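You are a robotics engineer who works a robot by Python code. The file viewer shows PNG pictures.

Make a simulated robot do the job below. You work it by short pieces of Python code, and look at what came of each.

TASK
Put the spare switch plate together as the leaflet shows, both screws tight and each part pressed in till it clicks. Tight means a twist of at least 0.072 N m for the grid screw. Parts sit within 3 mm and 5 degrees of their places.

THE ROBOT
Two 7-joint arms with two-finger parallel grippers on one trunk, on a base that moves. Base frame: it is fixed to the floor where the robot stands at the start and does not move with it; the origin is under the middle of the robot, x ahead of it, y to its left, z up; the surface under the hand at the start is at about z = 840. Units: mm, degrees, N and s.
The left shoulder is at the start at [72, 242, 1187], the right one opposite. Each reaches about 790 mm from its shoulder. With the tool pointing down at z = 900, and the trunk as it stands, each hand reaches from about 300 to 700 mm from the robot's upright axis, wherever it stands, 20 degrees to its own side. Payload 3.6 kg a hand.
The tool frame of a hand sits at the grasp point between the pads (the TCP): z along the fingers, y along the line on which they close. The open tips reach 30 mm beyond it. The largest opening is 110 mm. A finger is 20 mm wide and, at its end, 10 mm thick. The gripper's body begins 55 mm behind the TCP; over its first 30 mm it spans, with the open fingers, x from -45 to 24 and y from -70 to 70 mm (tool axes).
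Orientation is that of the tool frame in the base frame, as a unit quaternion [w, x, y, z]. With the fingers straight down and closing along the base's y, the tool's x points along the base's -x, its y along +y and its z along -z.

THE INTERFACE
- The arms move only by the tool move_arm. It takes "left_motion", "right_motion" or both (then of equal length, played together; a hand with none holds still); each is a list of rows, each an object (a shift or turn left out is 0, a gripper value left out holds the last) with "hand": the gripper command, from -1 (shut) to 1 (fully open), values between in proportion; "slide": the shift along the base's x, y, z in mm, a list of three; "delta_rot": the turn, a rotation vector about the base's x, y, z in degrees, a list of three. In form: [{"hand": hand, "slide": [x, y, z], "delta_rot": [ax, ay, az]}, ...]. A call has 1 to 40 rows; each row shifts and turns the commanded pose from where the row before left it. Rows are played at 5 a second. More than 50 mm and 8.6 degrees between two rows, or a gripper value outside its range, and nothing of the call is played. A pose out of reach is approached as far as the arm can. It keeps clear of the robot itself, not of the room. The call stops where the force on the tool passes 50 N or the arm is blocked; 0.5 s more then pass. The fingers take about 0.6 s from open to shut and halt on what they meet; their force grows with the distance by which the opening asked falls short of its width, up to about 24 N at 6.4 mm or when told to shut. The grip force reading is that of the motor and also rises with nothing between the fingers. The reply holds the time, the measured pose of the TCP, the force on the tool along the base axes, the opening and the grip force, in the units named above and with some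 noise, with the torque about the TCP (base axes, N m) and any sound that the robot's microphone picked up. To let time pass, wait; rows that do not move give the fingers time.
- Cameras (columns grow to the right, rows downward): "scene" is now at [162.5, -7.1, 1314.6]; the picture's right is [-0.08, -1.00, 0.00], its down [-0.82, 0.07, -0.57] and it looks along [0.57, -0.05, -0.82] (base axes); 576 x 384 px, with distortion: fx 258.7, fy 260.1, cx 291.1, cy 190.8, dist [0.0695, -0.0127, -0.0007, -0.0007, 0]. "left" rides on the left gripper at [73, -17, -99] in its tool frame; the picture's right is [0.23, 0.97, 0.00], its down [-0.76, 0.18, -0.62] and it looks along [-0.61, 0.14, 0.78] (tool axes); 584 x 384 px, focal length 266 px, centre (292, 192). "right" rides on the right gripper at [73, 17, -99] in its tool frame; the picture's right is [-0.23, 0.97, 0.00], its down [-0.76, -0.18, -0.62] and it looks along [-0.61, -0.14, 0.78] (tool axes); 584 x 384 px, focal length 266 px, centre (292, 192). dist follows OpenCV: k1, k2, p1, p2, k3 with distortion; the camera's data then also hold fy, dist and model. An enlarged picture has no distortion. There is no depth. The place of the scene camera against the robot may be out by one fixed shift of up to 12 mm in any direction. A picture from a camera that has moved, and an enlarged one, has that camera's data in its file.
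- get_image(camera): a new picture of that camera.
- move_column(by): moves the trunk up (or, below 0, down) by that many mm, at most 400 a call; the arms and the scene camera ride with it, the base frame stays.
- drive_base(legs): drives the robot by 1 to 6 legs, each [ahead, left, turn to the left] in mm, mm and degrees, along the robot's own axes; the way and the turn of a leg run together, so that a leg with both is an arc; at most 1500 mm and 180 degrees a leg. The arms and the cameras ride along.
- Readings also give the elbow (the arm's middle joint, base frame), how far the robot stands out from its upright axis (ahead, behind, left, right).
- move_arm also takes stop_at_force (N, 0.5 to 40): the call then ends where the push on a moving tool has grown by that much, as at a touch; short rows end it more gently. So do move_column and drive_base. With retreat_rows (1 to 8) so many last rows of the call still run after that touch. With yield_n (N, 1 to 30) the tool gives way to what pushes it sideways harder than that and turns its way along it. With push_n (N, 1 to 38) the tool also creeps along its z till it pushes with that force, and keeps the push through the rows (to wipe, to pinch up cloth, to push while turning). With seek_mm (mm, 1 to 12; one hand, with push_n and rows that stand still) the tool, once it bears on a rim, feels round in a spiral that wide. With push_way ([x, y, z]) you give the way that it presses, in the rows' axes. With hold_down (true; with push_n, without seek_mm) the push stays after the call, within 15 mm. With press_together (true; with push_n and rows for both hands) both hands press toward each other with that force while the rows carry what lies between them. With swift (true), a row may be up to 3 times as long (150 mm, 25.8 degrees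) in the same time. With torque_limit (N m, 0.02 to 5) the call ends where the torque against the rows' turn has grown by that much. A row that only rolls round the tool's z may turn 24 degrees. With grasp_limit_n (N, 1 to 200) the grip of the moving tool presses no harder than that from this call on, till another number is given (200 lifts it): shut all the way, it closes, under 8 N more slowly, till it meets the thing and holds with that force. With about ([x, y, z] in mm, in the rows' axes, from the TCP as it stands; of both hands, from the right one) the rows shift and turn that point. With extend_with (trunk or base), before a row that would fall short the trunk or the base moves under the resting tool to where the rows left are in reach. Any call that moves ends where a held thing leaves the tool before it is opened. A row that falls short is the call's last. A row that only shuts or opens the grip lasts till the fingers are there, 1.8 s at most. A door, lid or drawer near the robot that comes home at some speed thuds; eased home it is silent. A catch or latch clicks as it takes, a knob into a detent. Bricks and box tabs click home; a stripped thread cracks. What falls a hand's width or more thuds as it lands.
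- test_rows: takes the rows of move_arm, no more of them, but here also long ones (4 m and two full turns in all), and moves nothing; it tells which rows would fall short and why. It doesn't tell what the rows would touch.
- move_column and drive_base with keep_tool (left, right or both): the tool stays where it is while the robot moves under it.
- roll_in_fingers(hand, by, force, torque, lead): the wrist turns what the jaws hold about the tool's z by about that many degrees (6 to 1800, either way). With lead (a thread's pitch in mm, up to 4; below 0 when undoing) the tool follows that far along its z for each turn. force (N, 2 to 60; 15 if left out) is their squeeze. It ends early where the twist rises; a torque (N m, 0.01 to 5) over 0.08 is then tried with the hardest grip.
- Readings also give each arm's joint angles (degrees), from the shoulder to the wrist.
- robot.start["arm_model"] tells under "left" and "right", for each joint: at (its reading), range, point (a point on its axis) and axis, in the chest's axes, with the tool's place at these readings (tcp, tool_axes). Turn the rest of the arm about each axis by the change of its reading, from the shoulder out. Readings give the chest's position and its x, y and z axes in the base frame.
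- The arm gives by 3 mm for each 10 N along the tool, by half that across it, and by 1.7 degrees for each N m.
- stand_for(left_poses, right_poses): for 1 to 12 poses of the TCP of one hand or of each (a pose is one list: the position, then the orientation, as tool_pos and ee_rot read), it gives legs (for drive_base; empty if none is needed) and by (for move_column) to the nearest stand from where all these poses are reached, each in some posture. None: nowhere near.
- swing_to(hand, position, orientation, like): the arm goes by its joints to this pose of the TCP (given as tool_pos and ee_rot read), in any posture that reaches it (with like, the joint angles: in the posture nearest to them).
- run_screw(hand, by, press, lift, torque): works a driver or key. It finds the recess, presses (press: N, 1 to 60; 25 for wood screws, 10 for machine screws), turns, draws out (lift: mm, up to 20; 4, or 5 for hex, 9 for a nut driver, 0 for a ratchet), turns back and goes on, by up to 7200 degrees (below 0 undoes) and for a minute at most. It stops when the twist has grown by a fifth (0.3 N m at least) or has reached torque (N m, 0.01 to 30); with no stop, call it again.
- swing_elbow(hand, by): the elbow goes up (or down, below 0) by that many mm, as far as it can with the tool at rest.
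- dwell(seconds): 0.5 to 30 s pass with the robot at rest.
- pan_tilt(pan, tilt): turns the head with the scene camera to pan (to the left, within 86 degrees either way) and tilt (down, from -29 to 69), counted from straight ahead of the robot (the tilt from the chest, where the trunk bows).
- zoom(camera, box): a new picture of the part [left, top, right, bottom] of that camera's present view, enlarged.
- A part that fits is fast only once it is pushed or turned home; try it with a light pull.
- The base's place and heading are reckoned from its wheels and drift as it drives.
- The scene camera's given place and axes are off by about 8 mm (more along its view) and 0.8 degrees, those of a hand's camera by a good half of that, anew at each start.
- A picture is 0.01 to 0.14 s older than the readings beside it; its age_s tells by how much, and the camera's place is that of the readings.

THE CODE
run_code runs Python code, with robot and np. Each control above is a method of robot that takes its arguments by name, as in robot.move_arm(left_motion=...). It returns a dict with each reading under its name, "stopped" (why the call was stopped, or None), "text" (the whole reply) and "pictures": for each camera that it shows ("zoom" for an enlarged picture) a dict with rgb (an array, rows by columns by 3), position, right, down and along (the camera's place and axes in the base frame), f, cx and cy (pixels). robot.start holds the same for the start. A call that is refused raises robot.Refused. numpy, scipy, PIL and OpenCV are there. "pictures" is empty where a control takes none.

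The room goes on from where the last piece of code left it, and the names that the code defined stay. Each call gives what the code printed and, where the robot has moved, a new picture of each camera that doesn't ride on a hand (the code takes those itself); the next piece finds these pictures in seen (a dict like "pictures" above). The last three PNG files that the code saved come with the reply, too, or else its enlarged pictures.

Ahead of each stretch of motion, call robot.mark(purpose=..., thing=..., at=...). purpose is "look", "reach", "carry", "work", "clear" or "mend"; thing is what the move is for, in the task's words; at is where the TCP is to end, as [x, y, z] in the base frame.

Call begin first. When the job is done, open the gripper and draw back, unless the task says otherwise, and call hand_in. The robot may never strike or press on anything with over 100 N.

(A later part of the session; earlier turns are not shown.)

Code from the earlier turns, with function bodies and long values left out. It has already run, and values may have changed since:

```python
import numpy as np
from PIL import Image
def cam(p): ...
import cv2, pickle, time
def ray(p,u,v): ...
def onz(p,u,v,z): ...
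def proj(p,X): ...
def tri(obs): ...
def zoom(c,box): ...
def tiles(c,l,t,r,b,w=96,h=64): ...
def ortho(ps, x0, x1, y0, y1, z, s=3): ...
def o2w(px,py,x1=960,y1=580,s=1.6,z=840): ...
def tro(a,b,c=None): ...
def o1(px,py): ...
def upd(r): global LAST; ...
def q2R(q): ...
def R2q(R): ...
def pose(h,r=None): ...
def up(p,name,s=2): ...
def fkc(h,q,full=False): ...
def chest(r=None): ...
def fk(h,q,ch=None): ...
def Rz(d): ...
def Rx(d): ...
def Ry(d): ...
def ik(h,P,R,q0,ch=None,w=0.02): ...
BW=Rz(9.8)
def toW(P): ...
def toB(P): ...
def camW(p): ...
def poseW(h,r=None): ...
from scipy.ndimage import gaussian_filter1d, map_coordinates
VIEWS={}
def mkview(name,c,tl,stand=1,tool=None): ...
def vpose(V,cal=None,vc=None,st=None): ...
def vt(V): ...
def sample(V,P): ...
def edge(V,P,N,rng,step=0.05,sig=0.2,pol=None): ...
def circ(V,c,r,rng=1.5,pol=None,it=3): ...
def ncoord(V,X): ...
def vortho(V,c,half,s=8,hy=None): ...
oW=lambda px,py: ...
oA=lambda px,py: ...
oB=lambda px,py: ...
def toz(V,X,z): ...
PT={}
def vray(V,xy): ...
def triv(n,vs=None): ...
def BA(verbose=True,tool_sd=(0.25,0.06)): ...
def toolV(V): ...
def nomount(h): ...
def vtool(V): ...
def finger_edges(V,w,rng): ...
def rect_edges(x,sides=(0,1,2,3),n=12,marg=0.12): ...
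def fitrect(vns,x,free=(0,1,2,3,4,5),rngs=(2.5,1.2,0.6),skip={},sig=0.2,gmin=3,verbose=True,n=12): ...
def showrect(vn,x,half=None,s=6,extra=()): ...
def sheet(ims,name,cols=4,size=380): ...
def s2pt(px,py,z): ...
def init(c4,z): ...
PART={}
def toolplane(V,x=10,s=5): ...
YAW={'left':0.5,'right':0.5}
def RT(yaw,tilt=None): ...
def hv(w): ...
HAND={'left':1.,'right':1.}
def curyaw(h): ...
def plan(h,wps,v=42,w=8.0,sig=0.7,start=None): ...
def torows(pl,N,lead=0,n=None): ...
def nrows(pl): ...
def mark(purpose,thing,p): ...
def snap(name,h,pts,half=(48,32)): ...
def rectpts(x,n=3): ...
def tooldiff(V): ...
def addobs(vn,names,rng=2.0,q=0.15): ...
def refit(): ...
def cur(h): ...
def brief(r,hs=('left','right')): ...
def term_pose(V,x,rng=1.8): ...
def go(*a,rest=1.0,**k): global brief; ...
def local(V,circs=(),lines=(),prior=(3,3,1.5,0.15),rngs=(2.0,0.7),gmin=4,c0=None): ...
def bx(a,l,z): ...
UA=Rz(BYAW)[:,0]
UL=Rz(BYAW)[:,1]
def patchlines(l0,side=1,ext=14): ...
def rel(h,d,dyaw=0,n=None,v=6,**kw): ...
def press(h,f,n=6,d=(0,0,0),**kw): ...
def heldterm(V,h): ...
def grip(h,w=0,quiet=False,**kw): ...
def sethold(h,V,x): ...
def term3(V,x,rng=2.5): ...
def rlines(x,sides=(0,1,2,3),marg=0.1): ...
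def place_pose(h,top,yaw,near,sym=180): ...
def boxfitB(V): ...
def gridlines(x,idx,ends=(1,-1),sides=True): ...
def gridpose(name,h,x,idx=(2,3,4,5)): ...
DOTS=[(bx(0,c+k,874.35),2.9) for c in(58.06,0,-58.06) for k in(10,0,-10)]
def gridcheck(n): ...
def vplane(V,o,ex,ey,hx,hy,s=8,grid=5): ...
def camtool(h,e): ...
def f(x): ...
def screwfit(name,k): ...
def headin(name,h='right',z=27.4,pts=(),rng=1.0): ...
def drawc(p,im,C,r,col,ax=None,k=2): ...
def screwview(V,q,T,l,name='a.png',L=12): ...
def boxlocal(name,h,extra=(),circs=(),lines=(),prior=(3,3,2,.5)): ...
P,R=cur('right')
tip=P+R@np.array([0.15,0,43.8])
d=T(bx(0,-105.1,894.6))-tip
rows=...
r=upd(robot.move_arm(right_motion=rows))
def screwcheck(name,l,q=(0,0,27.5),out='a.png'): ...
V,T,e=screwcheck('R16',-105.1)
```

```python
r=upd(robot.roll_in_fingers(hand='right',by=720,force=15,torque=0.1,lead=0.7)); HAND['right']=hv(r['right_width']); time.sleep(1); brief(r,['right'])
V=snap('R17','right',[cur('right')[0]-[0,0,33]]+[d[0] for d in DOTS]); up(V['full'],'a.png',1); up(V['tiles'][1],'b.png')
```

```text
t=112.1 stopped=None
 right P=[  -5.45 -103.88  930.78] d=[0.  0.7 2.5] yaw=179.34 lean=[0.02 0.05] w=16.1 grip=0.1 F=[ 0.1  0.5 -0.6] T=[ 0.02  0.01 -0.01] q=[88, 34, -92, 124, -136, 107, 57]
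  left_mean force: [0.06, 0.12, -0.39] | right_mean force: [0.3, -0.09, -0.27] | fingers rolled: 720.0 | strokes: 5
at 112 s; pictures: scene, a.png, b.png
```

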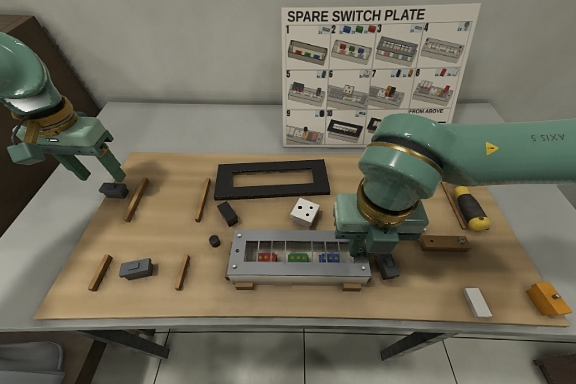

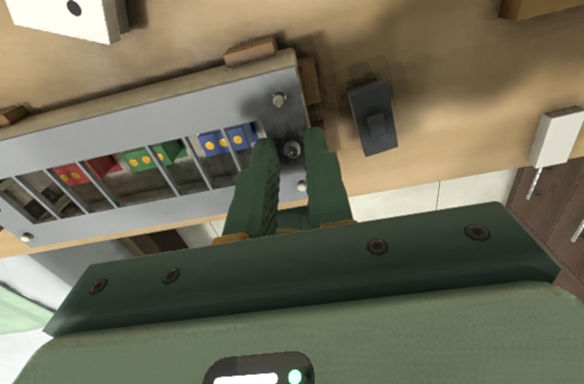

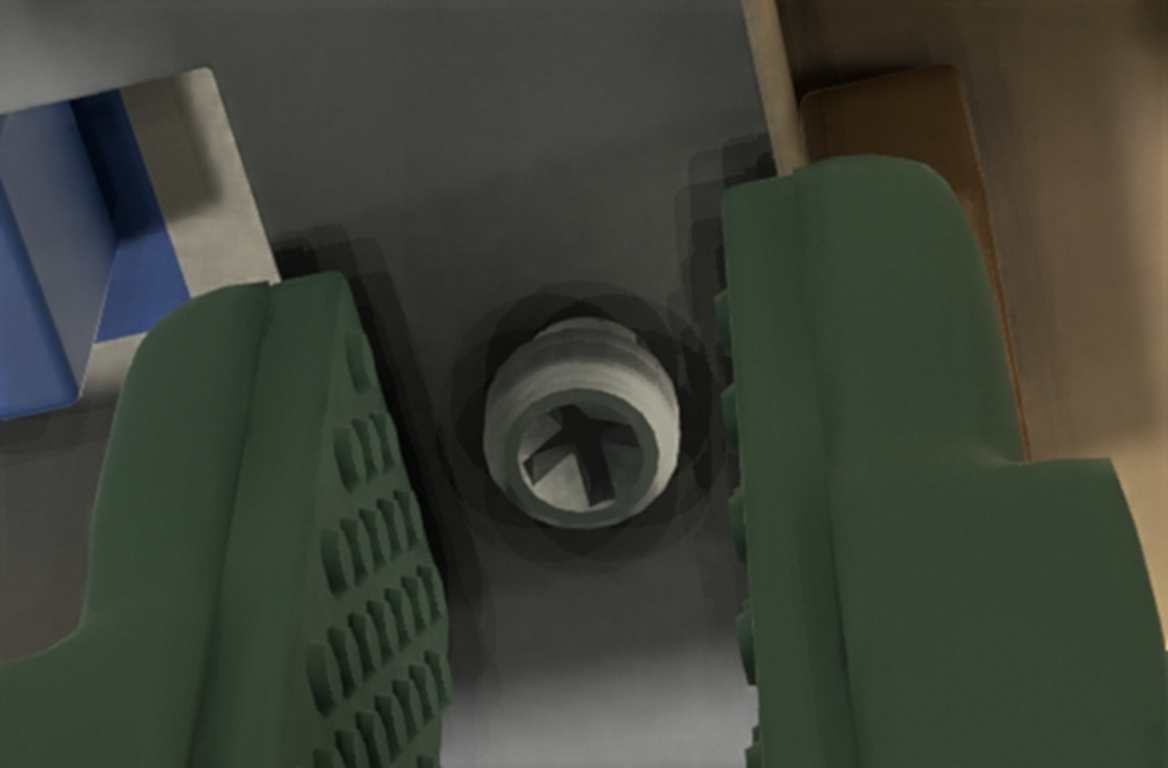

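```python
YAW['right']=-180
def headheight(name,l,z0,h='right',out='a.png'):
    P,R=cur(h); V,T,sh=boxlocal(name,h,[P+R@np.array([0,0,33])]); A=T(bx(0,l,898.6)); pos,_=vpose(V)
    c=circ(V,A+[0,0,z0],3.6,rng=0.7); c2=circ(V,A+[0,0,z0],2.85,rng=0.6); out_=[]
    for cc in(c,c2):
        d=cc[0]-pos; k=((A-pos)[:2]@d[:2])/(d[:2]@d[:2]); X=pos+k*d; out_.append((round(X[2]-A[2],2),round(float(np.linalg.norm((X-A)[:2])),2),round(cc[1]*k,2),round(cc[3],2)))
    e=R.T@(A-P); print('  head top over grid (h, off, r, q)',out_,'hole in tool',e.round(2),'tips over grid',round(e[2]-31.7,2))
    p=vt(V)[1]; im=cv2.resize(np.clip(p['rgb']*1.6,0,255).astype(np.uint8),None,fx=2,fy=2,interpolation=cv2.INTER_CUBIC); hh=out_[0][0]
    for dz,r,col in((hh,3.6,(255,0,255)),(hh-3.9,4.5,(0,255,255)),(0,3.5,(0,255,0))): drawc(p,im,A+[0,0,dz],r,col)
    Image.fromarray(im[60:700,260:920]).save(out); return e,out_
e,o=headheight('R17',-105.1,6.3)
VS=snap('S23','scene',[bx(0,-105,903),bx(0,105,898.6),DOTS[1][0]]); Ts,shs=local(VS,DOTS,[],prior=(3,3,.2,.5)); up(VS['tiles'][1],'b.png')
```

```text
local shift [ 0.37 -0.68 -1.65  0.14] {'c0a': -0.05, 'c0l': -0.03, 'c1a': 0.02, 'c1l': 0.05, 'c3a': 0.02, 'c3l': -0.01, 'c4a': 0.03, 'c4l': -0.02, 'c6a': 0.03, 'c6l': 0.02, 'c8a': -0.05, 'c8l': -0.0}
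  head top over grid (h, off, r, q) [(np.float64(6.09), 0.24, np.float64(3.3), 0.36), (np.float64(6.09), 0.26, np.float64(3.3), 0.29)] hole in tool [-0.6  -0.   33.83] tips over grid 2.13
  local shift [-0.11 -0.34  0.29 -0.04] {'c0a': -0.05, 'c0l': 0.02, 'c1a': 0.06, 'c1l': 0.03, 'c7a': 0.02, 'c7l': -0.02, 'c8a': -0.02, 'c8l': -0.03}
at 112 s; pictures: a.png, b.png
```

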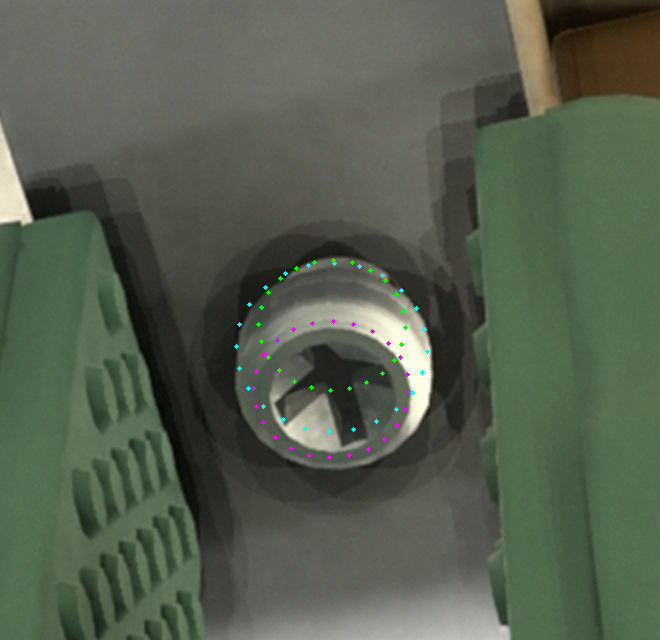

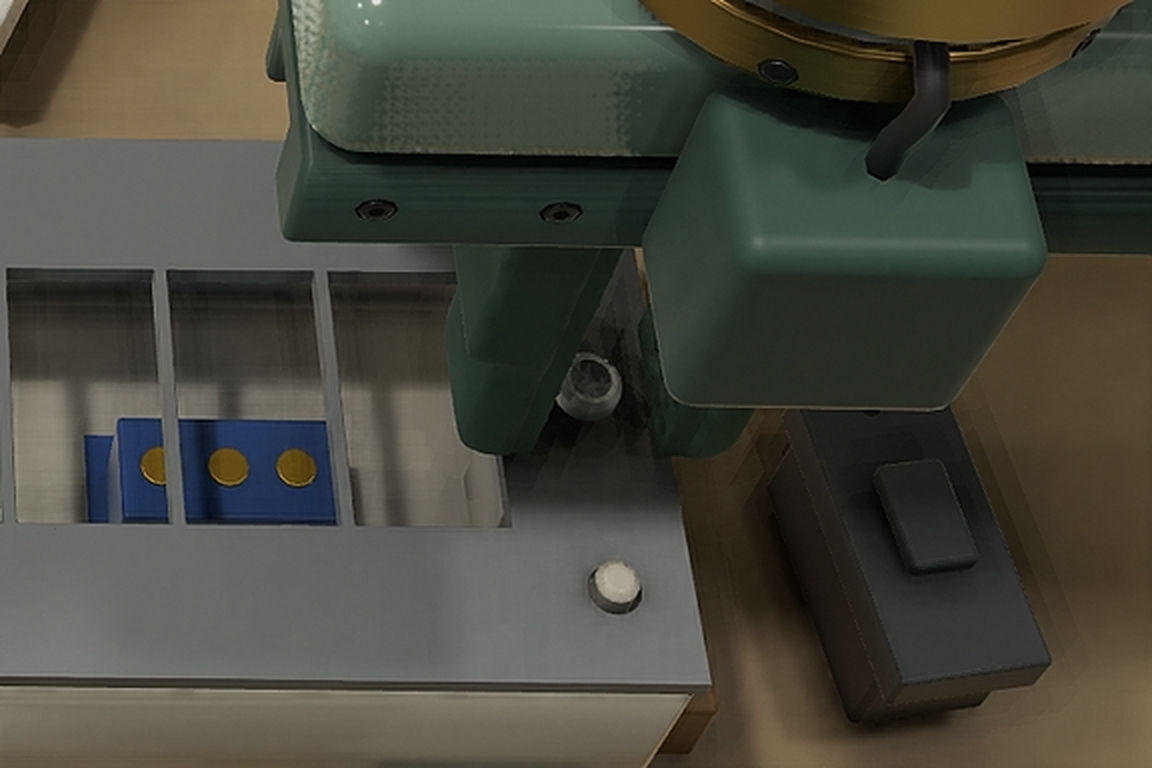

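```python
r=upd(robot.roll_in_fingers(hand='right',by=1440,force=15,torque=0.11,lead=0.48)); HAND['right']=hv(r['right_width']); time.sleep(1); brief(r,['right']); print(r['text'])
e,o=headheight('R18',-105.1,4.0)
```

```text
t=174.5 stopped=None
 right P=[  -4.49 -102.83  930.66] d=[-0.5  0.4  2.3] yaw=-302.67 lean=[ 0.09 -0.36] w=15.5 grip=0.0 F=[-0.2  0.1  0.1] T=[0.01 0.02 0.02] q=[71, 32, -75, 124, -156, 129, 163]
  left_mean force: [0.07, -0.09, 0.02] | right_mean force: [-0.12, -0.03, 0.12] | fingers rolled: 1200.0 | strokes: 8
time_s: 174.5
left_tool_pos: [802.7, 441.0, 936.6]
left_ee_rot: [0.0, 0.11, 0.994, 0.001]
left_wrist_force: [-0.7, 0.9, 0.1]
left_mean force: [0.07, -0.09, 0.02]
left_wrist_torque: [-0.01, -0.05, -0.01]
left_width: 59.7
left_finger_force: 0.1
left_joint angles: [111.5, 54.6, -122.1, 84.0, 124.3, -83.0, 45.9]
left_elbow: [560.3, 573.1, 1222.7]
right_tool_pos: [562.6, -21.5, 933.0]
right_ee_rot: [-0.001, -0.402, 0.916, -0.004]
right_wrist_force: [-0.2, 0.1, 0.1]
right_mean force: [-0.12, -0.03, 0.12]
right_wrist_torque: [0.01, 0.02, 0.02]
right_width: 15.5
right_finger_force: 0.0
right_joint angles: [71.0, 32.2, -74.6, 124.0, -155.9, 129.3, 163.2]
right_elbow: [471.7, -290.4, 1070.0]
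trunk travel left (down, up): [-306.0, 457.0]
robot x, y, heading: [213.2, 138.4, -9.3]
stands out: [588.0, 293.0, 554.0, 450.0]
chest position: [266.9, 132.6, 1192.9]
chest axes: [[0.9764, -0.162, -0.1428], [0.1637, 0.9865, -0.0001], [0.1409, -0.0233, 0.9898]]
head pan, tilt: [0.1, 52.0]
fingers rolled: 1200.0
strokes: 8
  local shift [ 1.88 -0.07 -1.51  0.27] {'c5a': -0.0, 'c5l': -0.0, 'c6a': 0.0, 'c6l': 0.0}
  head top over grid (h, off, r, q) [(np.float64(4.0), 0.05, np.float64(2.85), 0.08), (np.float64(4.01), 0.05, np.float64(2.85), 0.06)] hole in tool [ 0.09 -0.21 33.57] tips over grid 1.87
at 175 s; pictures: scene, a.png
```

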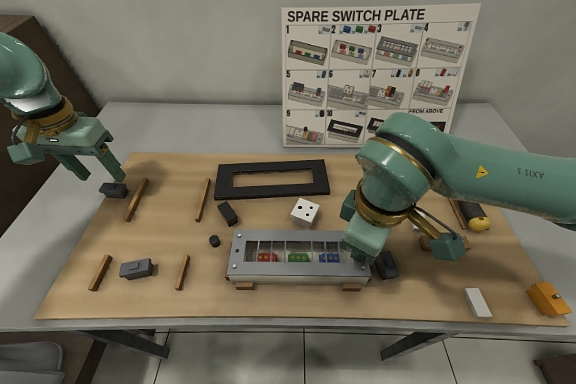

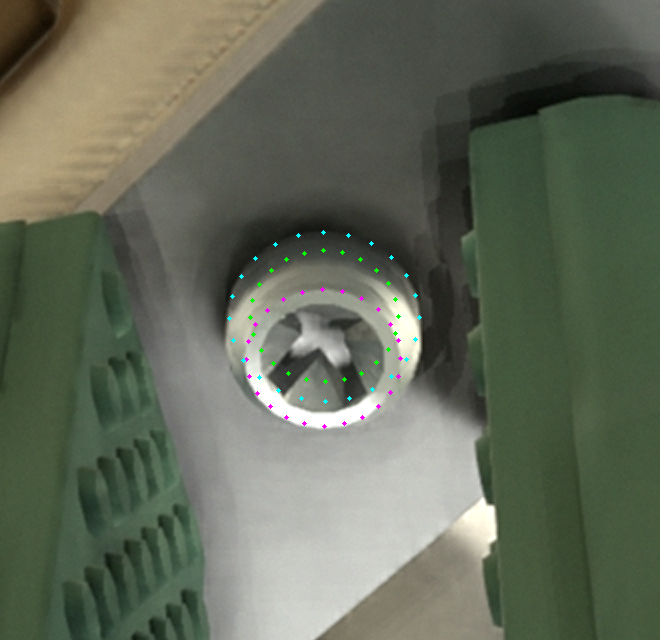

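```python
YAW['right']=-302.7
def recess(name,l):
    V=VIEWS[name]; T,sh=local(V,DOTS,[],prior=(3,3,2,.5),rngs=(2.5,1,.6)); A=T(bx(0,l,898.6+4)); c=circ(V,A,2.85,rng=.6); return vortho(V,c[0],6,30)
im0=recess('R18',-105.1)
rel('right',[0,0,-1.1])
r=upd(robot.roll_in_fingers(hand='right',by=450,force=24,torque=0.11,lead=0.2)); HAND['right']=hv(r['right_width']); time.sleep(1); brief(r,['right']); print({k:v for k,v in r.items() if not k.startswith(('left','right','text','pict','chest'))})
e,o=headheight('R19',-105.1,4.0)
sheet([im0,recess('R19',-105.1)],'b.png',cols=2)
```

```text
local shift [ 1.88 -0.07 -1.51  0.27] {'c5a': -0.0, 'c5l': -0.0, 'c6a': 0.0, 'c6l': 0.0}
t=174.9 stopped=None
 right P=[  -4.99 -102.73  930.27] d=[-0.4  0.4  2.3] yaw=-302.67 lean=[ 0.11 -0.37] w=15.5 grip=0.2 F=[-0.3  1.1  0.8] T=[-0.01  0.03  0.04] q=[71, 32, -75, 124, -156, 129, 163]
  right joints allow a turn about the tool's z of: [10.0, -360.0]
t=208.1 stopped=None
 right P=[  -5.94 -104.22  930.28] d=[0.4 0.7 1.4] yaw=-213.10 lean=[ 0.21 -0.46] w=14.5 grip=0.1 F=[ 0.4 -0.2 -0.2] T=[-0.02 -0.    0.01] q=[85, 34, -90, 124, -139, 110, 88]
  left_mean force: [0.15, 0.09, 0.25] | right_mean force: [0.16, -0.28, 0.07] | fingers rolled: 450.0 | strokes: 4
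{'stopped': None, 'time_s': 208.1, 'trunk travel left (down, up)': [-306.0, 457.0], 'robot x, y, heading': [213.2, 138.4, -9.3], 'stands out': [588.0, 293.0, 554.0, 450.0], 'head pan, tilt': [0.1, 52.0], 'fingers rolled': 450.0, 'strokes': 4}
  local shift [0. 0. 0. 0.] {}
  head top over grid (h, off, r, q) [(np.float64(4.03), 0.27, np.float64(3.69), 0.66), (np.float64(4.32), 0.15, np.float64(2.45), 0.46)] hole in tool [-1.43 -0.64 31.67] tips over grid -0.03
  local shift [0. 0. 0. 0.] {}
at 208 s; pictures: scene, a.png, b.png
```

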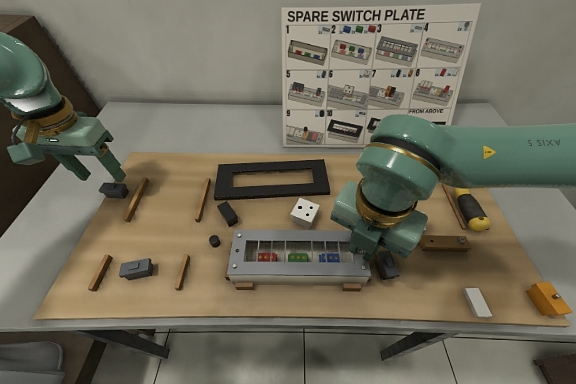

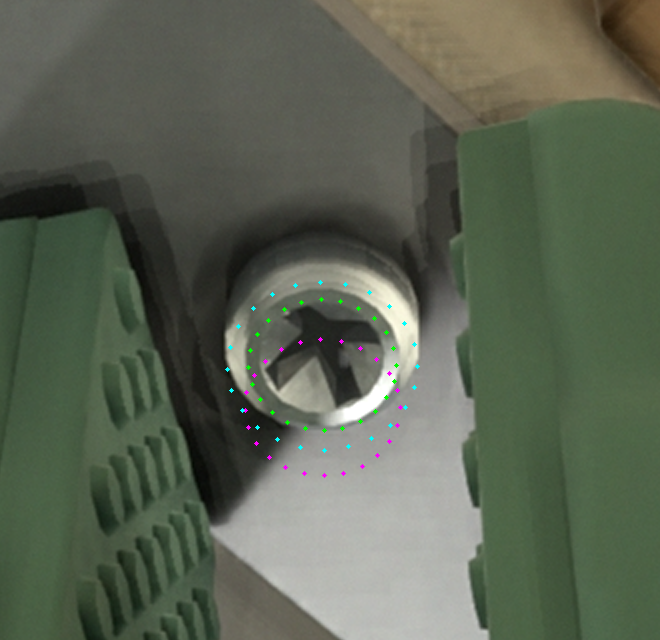

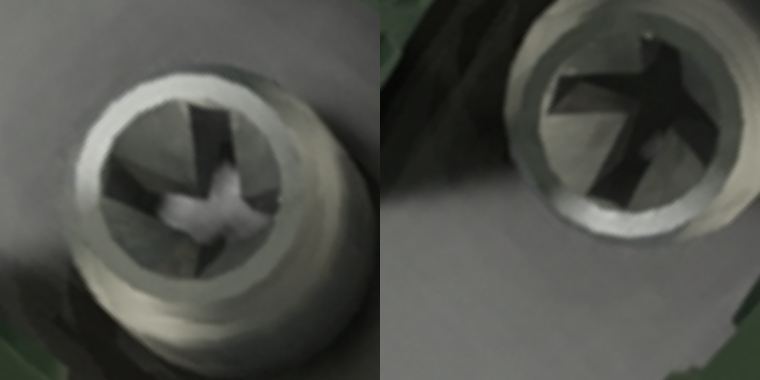

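```python
P,R=cur('right')
V=snap('R19','right',[P+R@np.array([0,0,33])]+[bx(a,l,898.6) for a in(-35,0,35) for l in(-116,-92,-70,-45,-20)])
up(V['full'],'a.png')
Image.fromarray(np.clip(vortho(V,bx(0,-80,898.6),50,8,55)*1.3,0,255).astype(np.uint8)).save('b.png')
VS=snap('S24','scene',[bx(0,-105,903),bx(0,105,898.6),DOTS[1][0]]); up(VS['tiles'][1],'c.png')
```

```text
at 208 s; pictures: a.png, b.png, c.png
```

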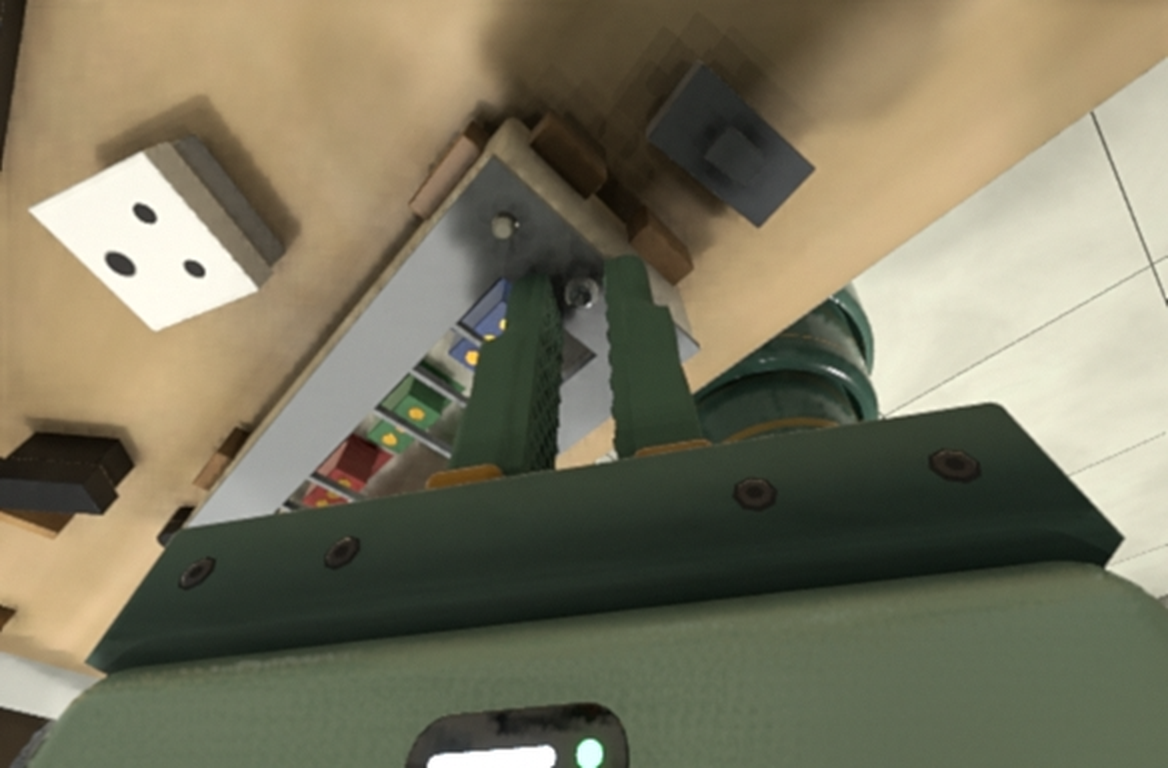

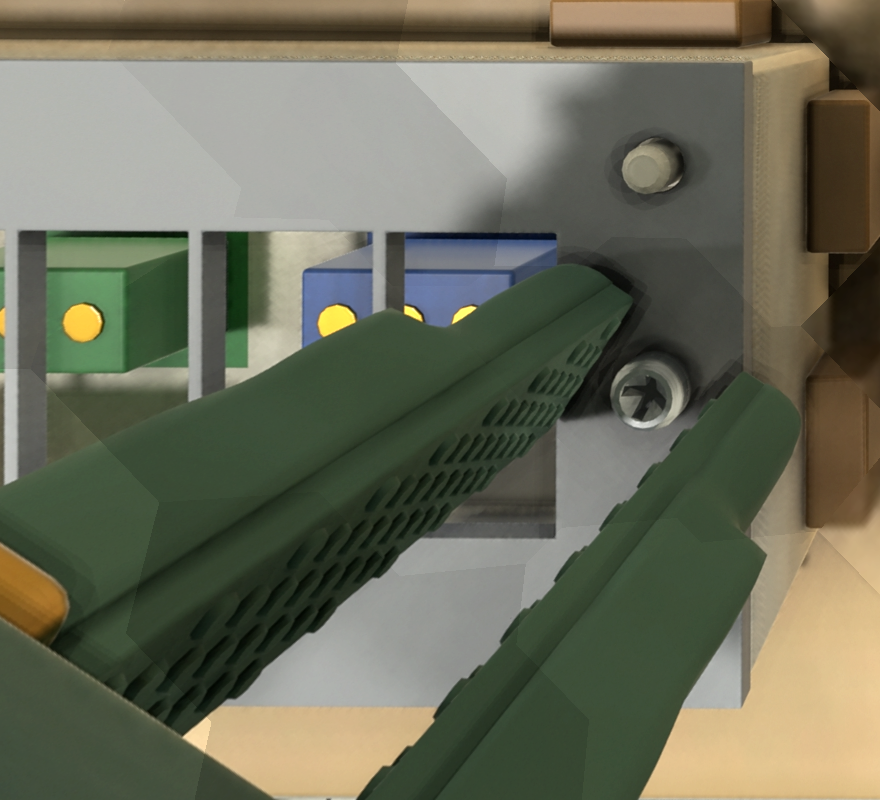

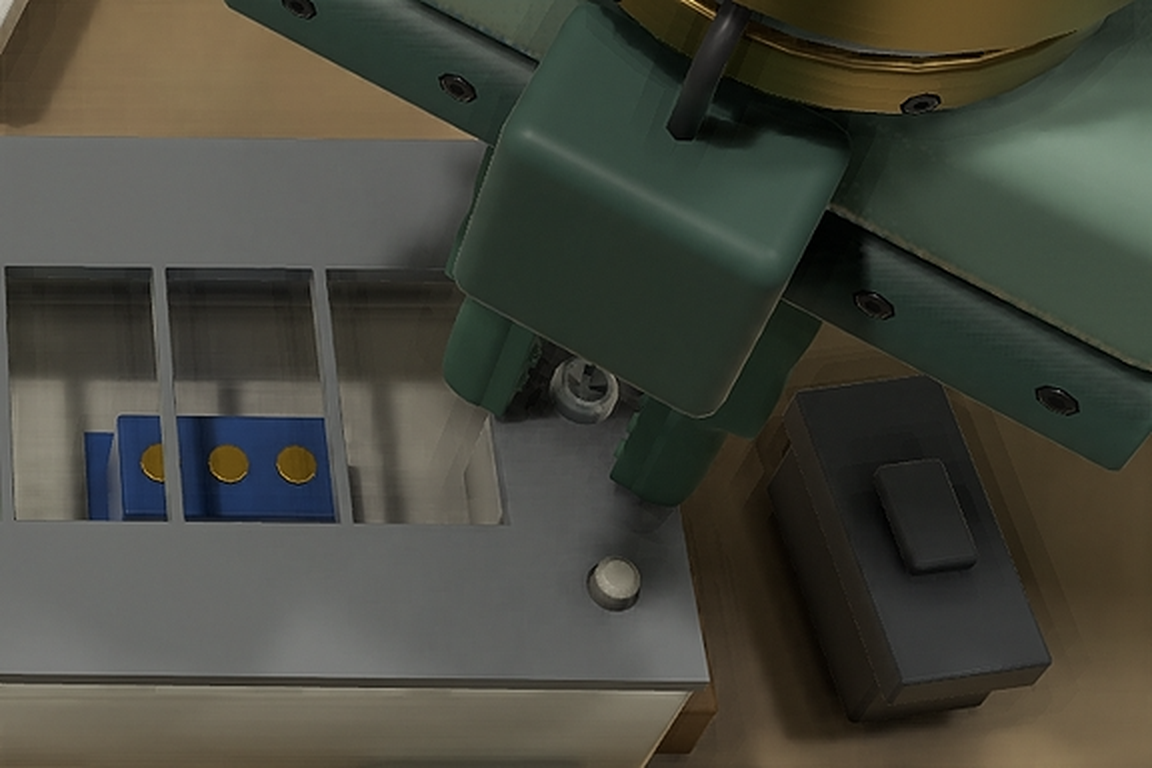

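```python
z=898.6
ln=[(bx(41,-112,z),bx(41,-30,z),UA),(bx(38,-116.15,z),bx(8,-116.15,z),-UL),(bx(-41,-112,z),bx(-41,-65,z),-UA),(bx(19.4,-90,z),bx(19.4,-74,z),-UA),(bx(19.4,-67,z),bx(19.4,-50,z),-UA),(bx(19.4,-44,z),bx(19.4,-27,z),-UA),(bx(-6,-92.45,z),bx(-17,-92.45,z),UL),(bx(17,-45.85,z),bx(2,-45.85,z),UL),(bx(17,-22.5,z),bx(-8,-22.5,z),UL)]
Tg,shg=local(V,[],ln,prior=(3,3,3,.5),rngs=(1.6,.7,.4)); P,R=vtool(V); A=Tg(bx(0,-105.1,z)); print('grid hole in tool',(R.T@(A-P)).round(2))
c=circ(V,A+[0,0.0,4],2.85,rng=.8); print(c,(c[0]-A).round(2))
lnS=[(bx(-41,-112,z),bx(-41,-60,z),-UA),(bx(-22,-116.15,z),bx(-38,-116.15,z),-UL),(bx(-19.4,-90,z),bx(-19.4,-74,z),UA),(bx(-19.4,-67,z),bx(-19.4,-50,z),UA),(bx(-8,-92.45,z),bx(-17,-92.45,z),UL),(bx(15,-69.15,z),bx(-15,-69.15,z),UL)]
Ts,shs=local(VS,[],lnS,prior=(3,3,.1,.5),rngs=(1.2,.6,.4)); As=Ts(bx(0,-105.1,z)); cs=circ(VS,As+[0,0,4],2.85,rng=.8); print(cs,(cs[0]-As).round(2))
Am=np.zeros((3,3));b_=np.zeros(3)
for o,X in((vpose(V)[0]-A,c[0]-A),(vpose(VS)[0]-As,cs[0]-As)):
    d=(X-o)/np.linalg.norm(X-o); Mx=np.eye(3)-np.outer(d,d);Am+=Mx;b_+=Mx@o
print('head top rel. grid hole',np.linalg.solve(Am,b_).round(2))
def rec(V,c): return np.clip(vortho(V,c,5,36)*1.5,0,255).astype(np.uint8)
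V8=VIEWS['R18']; T8,_=local(V8,DOTS,[],prior=(3,3,2,.5),rngs=(2.5,1,.6)); c8=circ(V8,T8(bx(0,-105.1,902.6)),2.85,rng=.6)
sheet([rec(V8,c8[0]),rec(V,c[0]),rec(VS,cs[0])],'a.png',cols=3)
```

```text
local shift [ 1.85 -1.09  1.74  0.02] {'l0': -0.42, 'l1': 0.38, 'l2': -0.3, 'l3': -0.07, 'l4': -0.03, 'l5': 0.02, 'l6': 0.11, 'l7': 0.03, 'l8': 0.02}
grid hole in tool [ 0.75 -0.74 29.94]
(array([  -3.75873208, -105.1656075 ,  904.34440963]), np.float64(3.3693395689057075), 0.1461080158726552, 0.6008679666076042) [ 1.04 -0.92  4.  ]
  local shift [0.34 0.29 0.07 0.15] {'l0': -0.01, 'l1': 0.33, 'l2': 0.01, 'l3': 0.04, 'l4': 0.17, 'l5': 0.01}
(array([  -5.82775608, -103.39288079,  902.67107391]), np.float64(3.216380093319285), 0.18547959295116712, 0.69309039373741) [ 0.23 -0.52  4.  ]
head top rel. grid hole [ 0.68 -0.67  3.2 ]
  local shift [ 1.88 -0.07 -1.51  0.27] {'c5a': -0.0, 'c5l': -0.0, 'c6a': 0.0, 'c6l': 0.0}
at 208 s; pictures: a.png
```

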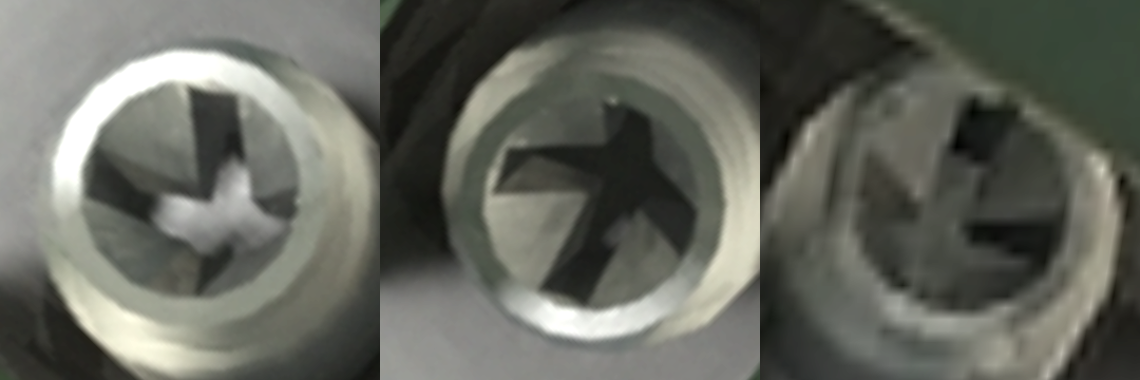

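```python
def coarse(V,lines,span=(3.5,3.5,3.5),step=0.2):
    pos,_=vpose(V); t=np.arange(-7,7.01,0.05); g=[np.arange(-s,s+1e-6,step) for s in span]; X,Y,Z=np.meshgrid(*g,indexing='ij'); S=np.zeros(X.shape)
    for A,B_,N in lines:
        k=np.linspace(0,1,6)[:,None]; N=np.array(N,float)
        for p in np.array(A)*(1-k)+np.array(B_)*k:
            I=sample(V,p+t[:,None]*N)
            if np.isnan(I).any(): continue
            G=np.linalg.norm(gaussian_filter1d(np.log(I+10),4,axis=0,order=1),axis=1)/0.05; G=G/(G+0.25)
            dr=(p-pos)[:2]/(pos[2]-p[2]); S+=np.interp(N[0]*(X+dr[0]*Z)+N[1]*(Y+dr[1]*Z),t,G)
    S*=np.exp(-0.004*(X**2+Y**2+Z**2)); i=np.unravel_index(S.argmax(),S.shape); return np.array([X[i],Y[i],Z[i]])
def local2(V,lines,circs=(),span=(3.5,3.5,3.5),c0=None,prior=(3,3,3,.5)):
    s0=coarse(V,lines,span)
    T,sh=local(V,[(np.array(X)+s0,r) for X,r in circs],[(np.array(A)+s0,np.array(B_)+s0,N) for A,B_,N in lines],prior=prior,rngs=(.7,.45,.3),c0=c0,gmin=2)
    print('  coarse',s0.round(1)); return (lambda X:T(np.array(X)+s0)),sh+np.r_[s0,0]
Tg,shg=local2(V,ln); A=Tg(bx(0,-105.1,z)); print('grid hole in tool',(R.T@(A-P)).round(2))
def ring(V,A):
    best=None
    for h in np.arange(2.5,9,0.5):
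        c=circ(V,A+[0,0,h],2.85,rng=.35)
        if c and abs(c[1]-2.85)<.15 and (best is None or c[3]<best[3]): best=c
    return best
c=ring(V,A); print(c,(c[0]-A).round(2))
Ts,shs=local2(VS,lnS,span=(1.5,1.5,0.01),prior=(3,3,.05,.5)); As=Ts(bx(0,-105.1,z)); cs=ring(VS,As); print(cs,(cs[0]-As).round(2))
Am=np.zeros((3,3));b_=np.zeros(3)
for o,X in((vpose(V)[0]-A,c[0]-A),(vpose(VS)[0]-As,cs[0]-As)):
    d=(X-o)/np.linalg.norm(X-o); Mx=np.eye(3)-np.outer(d,d);Am+=Mx;b_+=Mx@o
print('head top rel. grid hole',np.linalg.solve(Am,b_).round(2))
```

```text
local shift [-0.25 -0.07  0.    0.19] {'l0': -0.12, 'l1': 0.03, 'l2': -0.1, 'l3': 0.0, 'l4': -0.0, 'l5': -0.05, 'l6': -0.05, 'l7': 0.05, 'l8': 0.0}
  coarse [ 1.1 -1.1 -1.9]
grid hole in tool [ 0.2  -0.33 33.58]
(array([  -5.54758322, -104.26918184,  900.70116363]), np.float64(2.854514283783348), 0.05190225447225896, 0.15024425019667967) [-0.07  0.05  4.  ]
  local shift [-0.36  0.75  0.02  0.17] {'l0': 0.01, 'l1': 0.24, 'l2': 0.01, 'l3': 0.05, 'l4': 0.2, 'l5': -0.0}
  coarse [ 0.7 -0.5 -0. ]
(array([  -6.60381414, -102.72677674,  905.10849108]), np.float64(2.8196375312484645), 0.14657405999385278, 0.2729954368023728) [-0.58  0.18  6.5 ]
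head top rel. grid hole [ 0.23 -0.28  4.81]
at 208 s; pictures: none, as the robot has not moved
```

```python
YAW['right']=-213.1
rel('right',[0,0,-1.7])
P,R=cur('right')
V=snap('R20','right',[P+R@np.array([0,0,33])]+[bx(a,l,898.6) for a in(-35,0,35) for l in(-116,-92,-70,-45,-20)])
Tg,shg=local2(V,ln); A=Tg(bx(0,-105.1,z)); e=R.T@(A-P); print('grid hole in tool',e.round(2))
```

```text
t=208.6 stopped=None
 right P=[  -6.4  -106.02  930.27] d=[0.4 1.2 1.7] yaw=-213.02 lean=[ 0.13 -0.55] w=14.5 grip=0.1 F=[ 0.5 -0.1  0.3] T=[0.01 0.02 0.  ] q=[85, 34, -90, 124, -139, 110, 88]
  right joints allow a turn about the tool's z of: [100.0, -280.0]
  local shift [-0.31 -0.1  -0.02  0.26] {'l0': -0.12, 'l1': 0.01, 'l2': -0.03, 'l3': 0.01, 'l4': 0.0, 'l5': -0.05, 'l6': -0.04, 'l7': 0.07, 'l8': -0.02}
  coarse [ 0.9 -1.9 -0.7]
grid hole in tool [-3.000e-02 -1.380e+00  3.238e+01]
at 209 s; pictures: scene, 699_zoom.png, 700_zoom.png, 701_zoom.png
```

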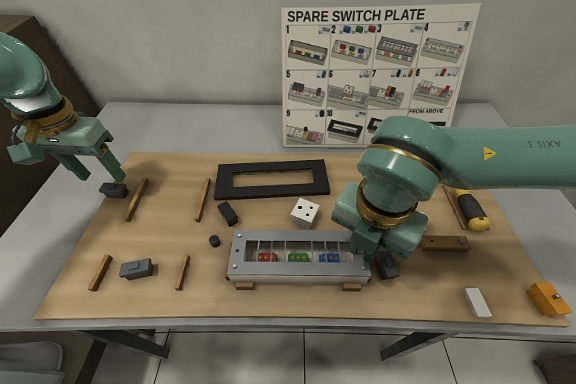

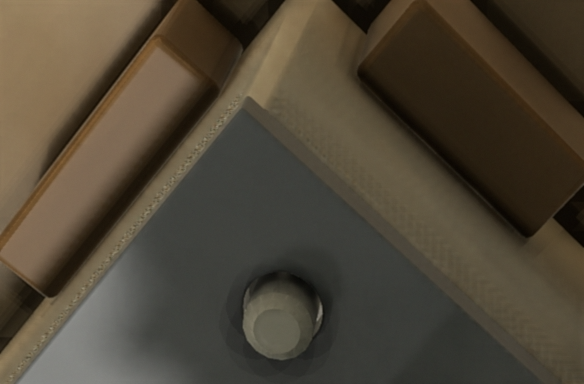

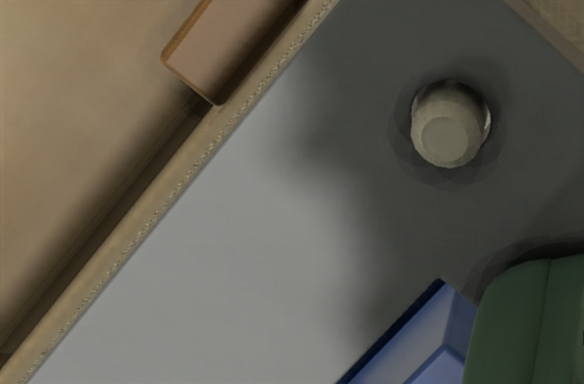

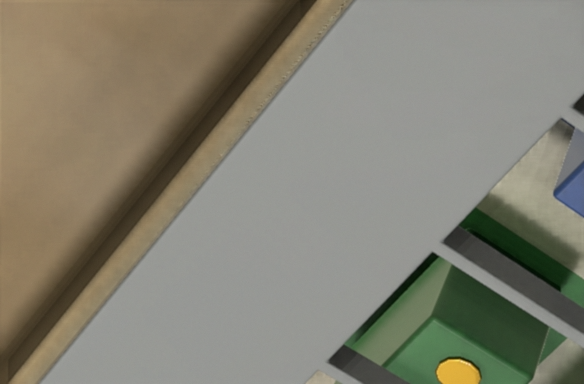

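```python
d=R@np.array([0,-0.9,0]); 
r=upd(robot.move_arm(right_motion=[{'slide':(BW.T@d).tolist()},{'hand':-1}])); HAND['right']=-1; brief(r,['right'])
r=upd(robot.move_arm(right_motion=[{'delta_rot':[0,0,-3]}]*14,torque_limit=0.12)); brief(r,['right']); print(r['right_wrist_torque'])
```

```text
t=209.3 stopped=None
 right P=[  -6.21 -103.67  929.08] d=[0.3 0.3 1.4] yaw=-213.02 lean=[ 0.17 -0.5 ] w=8.1 grip=24.2 F=[-0.   0.6  0.4] T=[ 0.04 -0.01 -0.01] q=[85, 34, -90, 124, -139, 110, 88]
  right joints allow a turn about the tool's z of: [100.0, -280.0]
t=212.4 stopped=None
 right P=[  -4.84 -103.73  928.76] d=[-0.7  0.9  1.8] yaw=-254.85 lean=[-0.34 -0.51] w=8.0 grip=23.7 F=[-0.7  1.9  0.9] T=[0.06 0.03 0.06] q=[79, 33, -83, 124, -145, 118, 124]
  right joints allow a turn about the tool's z of: [60.0, -320.0]
[0.06, 0.02, 0.06]
at 212 s; pictures: scene
```

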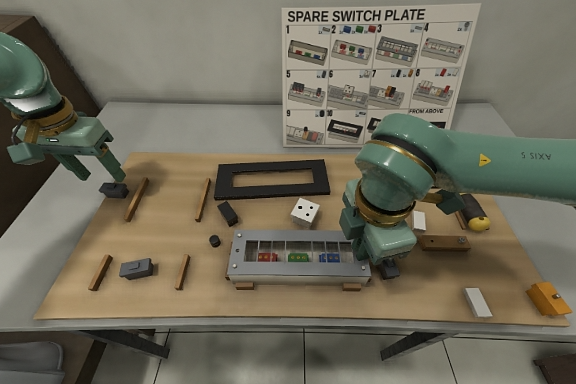

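```python
YAW['right']=-255
V0=VIEWS['R20']; c0_=ring(V0,A)
grip('right',20)
P,R=cur('right'); V=snap('R21','right',[P+R@np.array([0,0,30])]); X=P+R@np.array([0,0,32.3]); c=None
for dx in(0,.7,-.7):
    for dy in(0,.7,-.7):
        cc=circ(V,X+[dx,dy,4],2.85,rng=.5)
        if cc and abs(cc[1]-2.85)<.15 and (c is None or cc[3]<c[3]): c=cc
sheet([rec(V0,c0_[0]),rec(V,c[0])],'a.png',cols=2)
```

```text
t=213.0 stopped=None
 right P=[  -4.81 -103.77  930.22] d=[-2.4  1.3  0.9] yaw=-255.49 lean=[-0.54 -0.38] w=19.9 grip=0.1 F=[-0.2  0.7  1.1] T=[ 0.02 -0.02  0.  ] q=[79, 33, -83, 124, -145, 119, 124]
  left_mean force: [0.27, -0.04, 0.53] | right_mean force: [-0.24, 1.13, 1.72] | right joints allow a turn about the tool's z of: [60.0, -320.0]
at 213 s; pictures: scene, a.png
```

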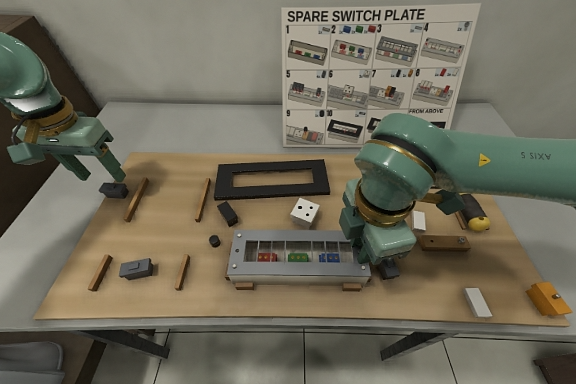

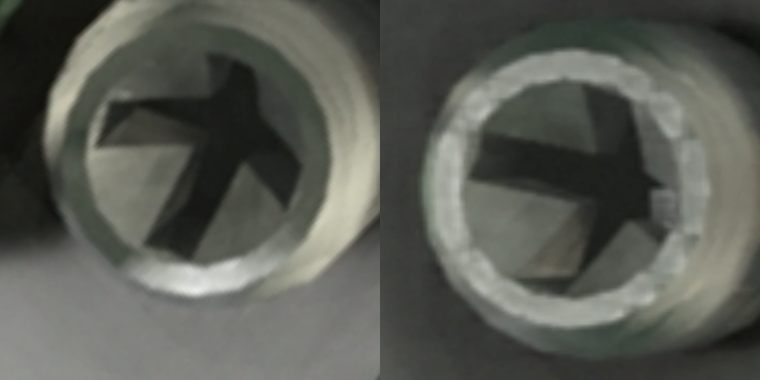

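```python
pr=cur('right')[0]; s2=PT['s2']+[1.2,0,-0.6]
mark('reach','second grid screw',s2+[0,0,27.3])
go(right=[dict(p=[pr[0],pr[1],960],v=16),dict(p=[s2[0]-4,s2[1]+15,962],yaw=-135,w=18),dict(p=[s2[0],s2[1],921],yaw=-120,v=16)])
P,R=cur('right')
V=snap('R22','right',[PT['s2']]+rectpts(PART['block']))
up(V['full'],'a.png',1); Image.fromarray(vortho(V,PART['block'][:3],25,10,50)).save('b.png')
T,sh=local2(V,rlines(PART['block']),c0=[32,-270,0],prior=(3,3,.5,.5)); c=circ(V,T(PT['s2']),2.85,rng=.6); print(c,T(PT['s2']))
```

```text
t=217.9 stopped=None
 right P=[  33.13 -299.39  920.46] d=[-1.5  0.5  0.3] yaw=-119.56 lean=[0.24 0.44] w=19.0 grip=0.0 F=[ 1.1  0.2 -0.1] T=[ 0.   -0.01  0.03] q=[95, 67, -102, 121, -126, 93, -32]
  right joints allow a turn about the tool's z of: [210.0, -150.0]
  local shift [ 0.04  0.04 -0.04  0.17] {'l0': 0.02, 'l1': -0.11, 'l2': 0.06, 'l3': -0.09}
  coarse [ 1.7 -1.3 -0.3]
(array([  34.06453658, -300.13449472,  875.11284592]), np.float64(2.8367095691712794), 0.05774225677623694, 0.17812723993489454) [  34.09893708 -300.13010753  875.11284592]
at 218 s; pictures: scene, a.png, b.png
```

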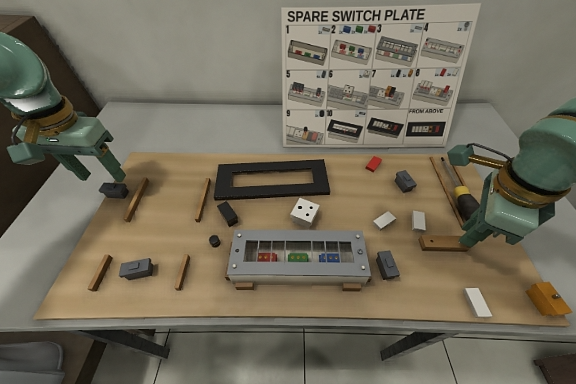

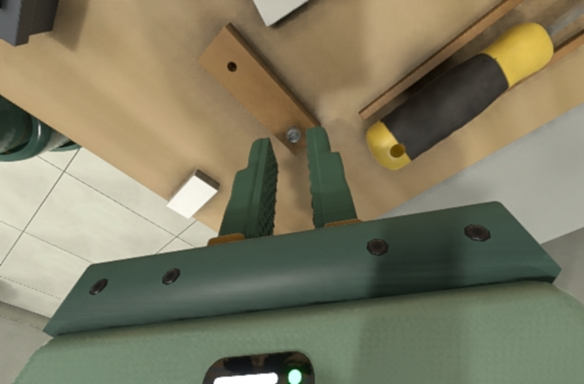

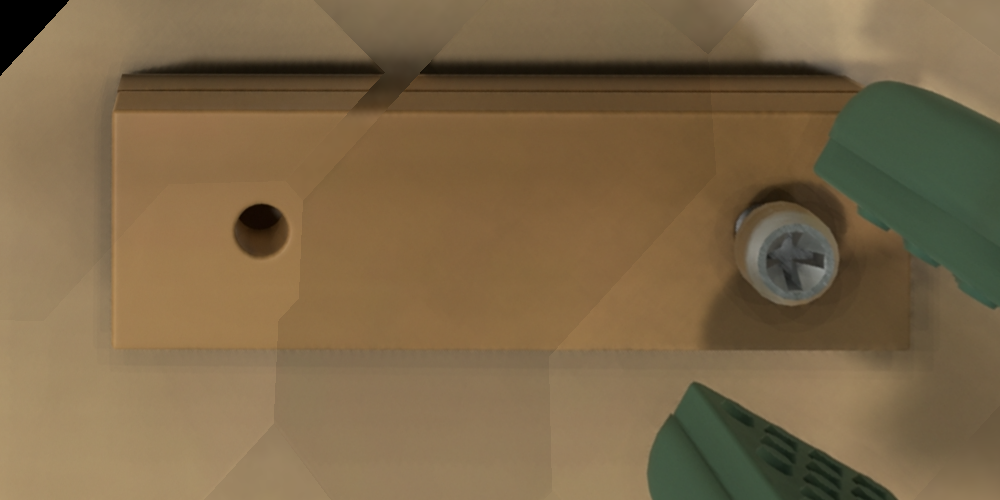

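```python
VD=snap('R22d','right',[[a,-352+j,866] for a in range(55,200,20) for j in(-15,15)]); SH22=sh.copy()
ps=c[0]
go(right=[dict(p=ps+[0,0,27.3],yaw=-120,v=10)])
def findhead(name,h='right',z=27.4):
    P,R=cur(h); X=P+R@np.array([0,0,z]); V=snap(name,h,[X]); c=None
    for dx in(0,.7,-.7,1.4,-1.4):
        for dy in(0,.7,-.7,1.4,-1.4):
            cc=circ(V,X+[dx,dy,0],2.85,rng=.5)
            if cc and abs(cc[1]-2.85)<.12 and (c is None or cc[3]<c[3]): c=cc
    return V,c
V,c=findhead('R23'); V=snap('R23','right',[c[0]]+rectpts(PART['block'])); T,sh=local2(V,rlines(PART['block'],(0,1,3)),c0=[32,-270,0],prior=(3,3,.5,.5))
c=circ(V,T(PT['s2']),2.85,rng=.6); P,R=vtool(V); q=R.T@(c[0]-P); print('head in tool',q.round(2),c[1:])
if np.abs(q[:2]).max()<1.6 and 26.2<q[2]<28.3:
    d=R@np.array([q[0]*.7,q[1]*.7,0])
    r=upd(robot.move_arm(right_motion=[{'slide':(BW.T@d).tolist()},{'hand':-1}])); HAND['right']=-1; time.sleep(.8); brief(r,['right'])
    V,c=findhead('R24'); P,R=vtool(V); print(c and (R.T@(c[0]-P)).round(2))
up(V['tiles'][1],'a.png',1)
```

```text
t=219.1 stopped=None
 right P=[  35.28 -299.96  902.73] d=[-0.7  0.9  0.7] yaw=-120.13 lean=[-0.38 -0.2 ] w=19.0 grip=0.0 F=[0.1 0.4 0.8] T=[-0.01  0.02  0.  ] q=[93, 65, -103, 119, -127, 91, -31]
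  right joints allow a turn about the tool's z of: [210.0, -150.0]
  local shift [-0.   -0.05 -0.03  0.14] {'l0': -0.01, 'l1': 0.02, 'l2': 0.0}
  coarse [ 1.7 -1.5 -0.9]
head in tool [-1.15 -1.26 28.22] (np.float64(3.497276039136422), 0.10363587713105259, 0.44915723379024275)
t=219.9 stopped=None
 right P=[  32.98 -298.02  901.53] d=[0.1 0.3 1.8] yaw=-120.06 lean=[-0.34 -0.03] w=8.0 grip=24.2 F=[0.2 0.2 0.5] T=[ 0.   -0.02 -0.02] q=[93, 66, -103, 120, -128, 91, -31]
  right joints allow a turn about the tool's z of: [210.0, -150.0]
[-0.46 -1.57 27.41]
at 220 s; pictures: scene, a.png
```

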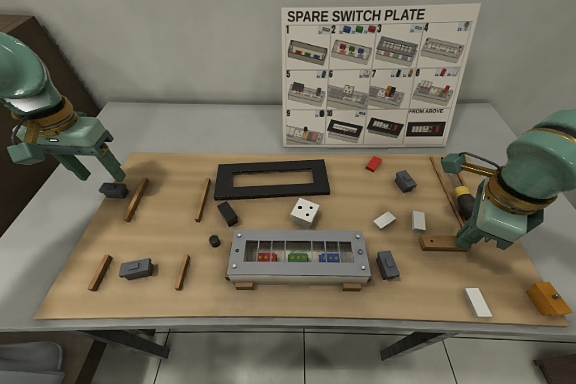

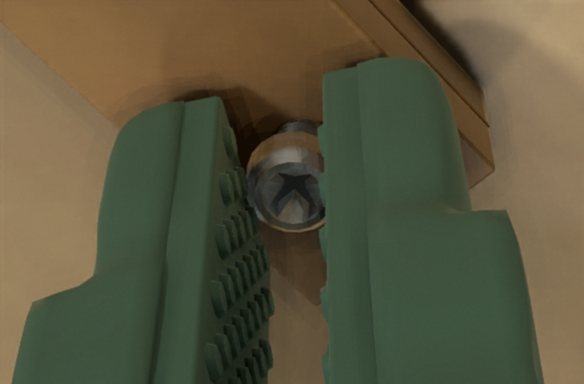

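```python
pr=cur('right')[0]; H=bx(0,105.1,898.6)
path=[dict(p=[pr[0],pr[1],918],v=8),dict(p=[pr[0],pr[1],960],v=22),dict(p=[H[0]+1,H[1]-10,975],yaw=-10),dict(p=[H[0]+1,H[1],950],v=12)]
pl_=plan('right',path); t=robot.test_rows(right_motion=torows(pl_,nrows(pl_)))['text']; print(t)
if 'every row' in t:
    mark('carry','second grid screw',H+[0,0,36])
    go(right=path)
    V,T,e=screwcheck('R25',105.1,q=(-0.2,0,27.6))
```

```text
every row is in reach
t=224.9 stopped=None
 right P=[ -5.09 106.26 950.05] d=[ 0.3 -0.6  1.5] yaw=-10.06 lean=[ 0.12 -0.01] w=8.0 grip=24.4 F=[ 0.2  0.6 -0.8] T=[-0.01 -0.03  0.01] q=[104, -7, -103, 92, -112, 91, -99]
  right joints allow a turn about the tool's z of: [300.0, -70.0]
  local shift [ 1.53 -0.6  -0.64  0.18] {'c0a': -0.09, 'c0l': 0.0, 'c2a': 0.08, 'c2l': -0.0, 'c4a': 0.02, 'c4l': 0.01, 'c5a': 0.03, 'c5l': -0.03, 'c7a': -0.04, 'c7l': 0.01}
  hole (grid top) in tool [-0.93  0.35 52.09] boss [-0.92  0.35 56.09]
at 225 s; pictures: scene, a.png
```

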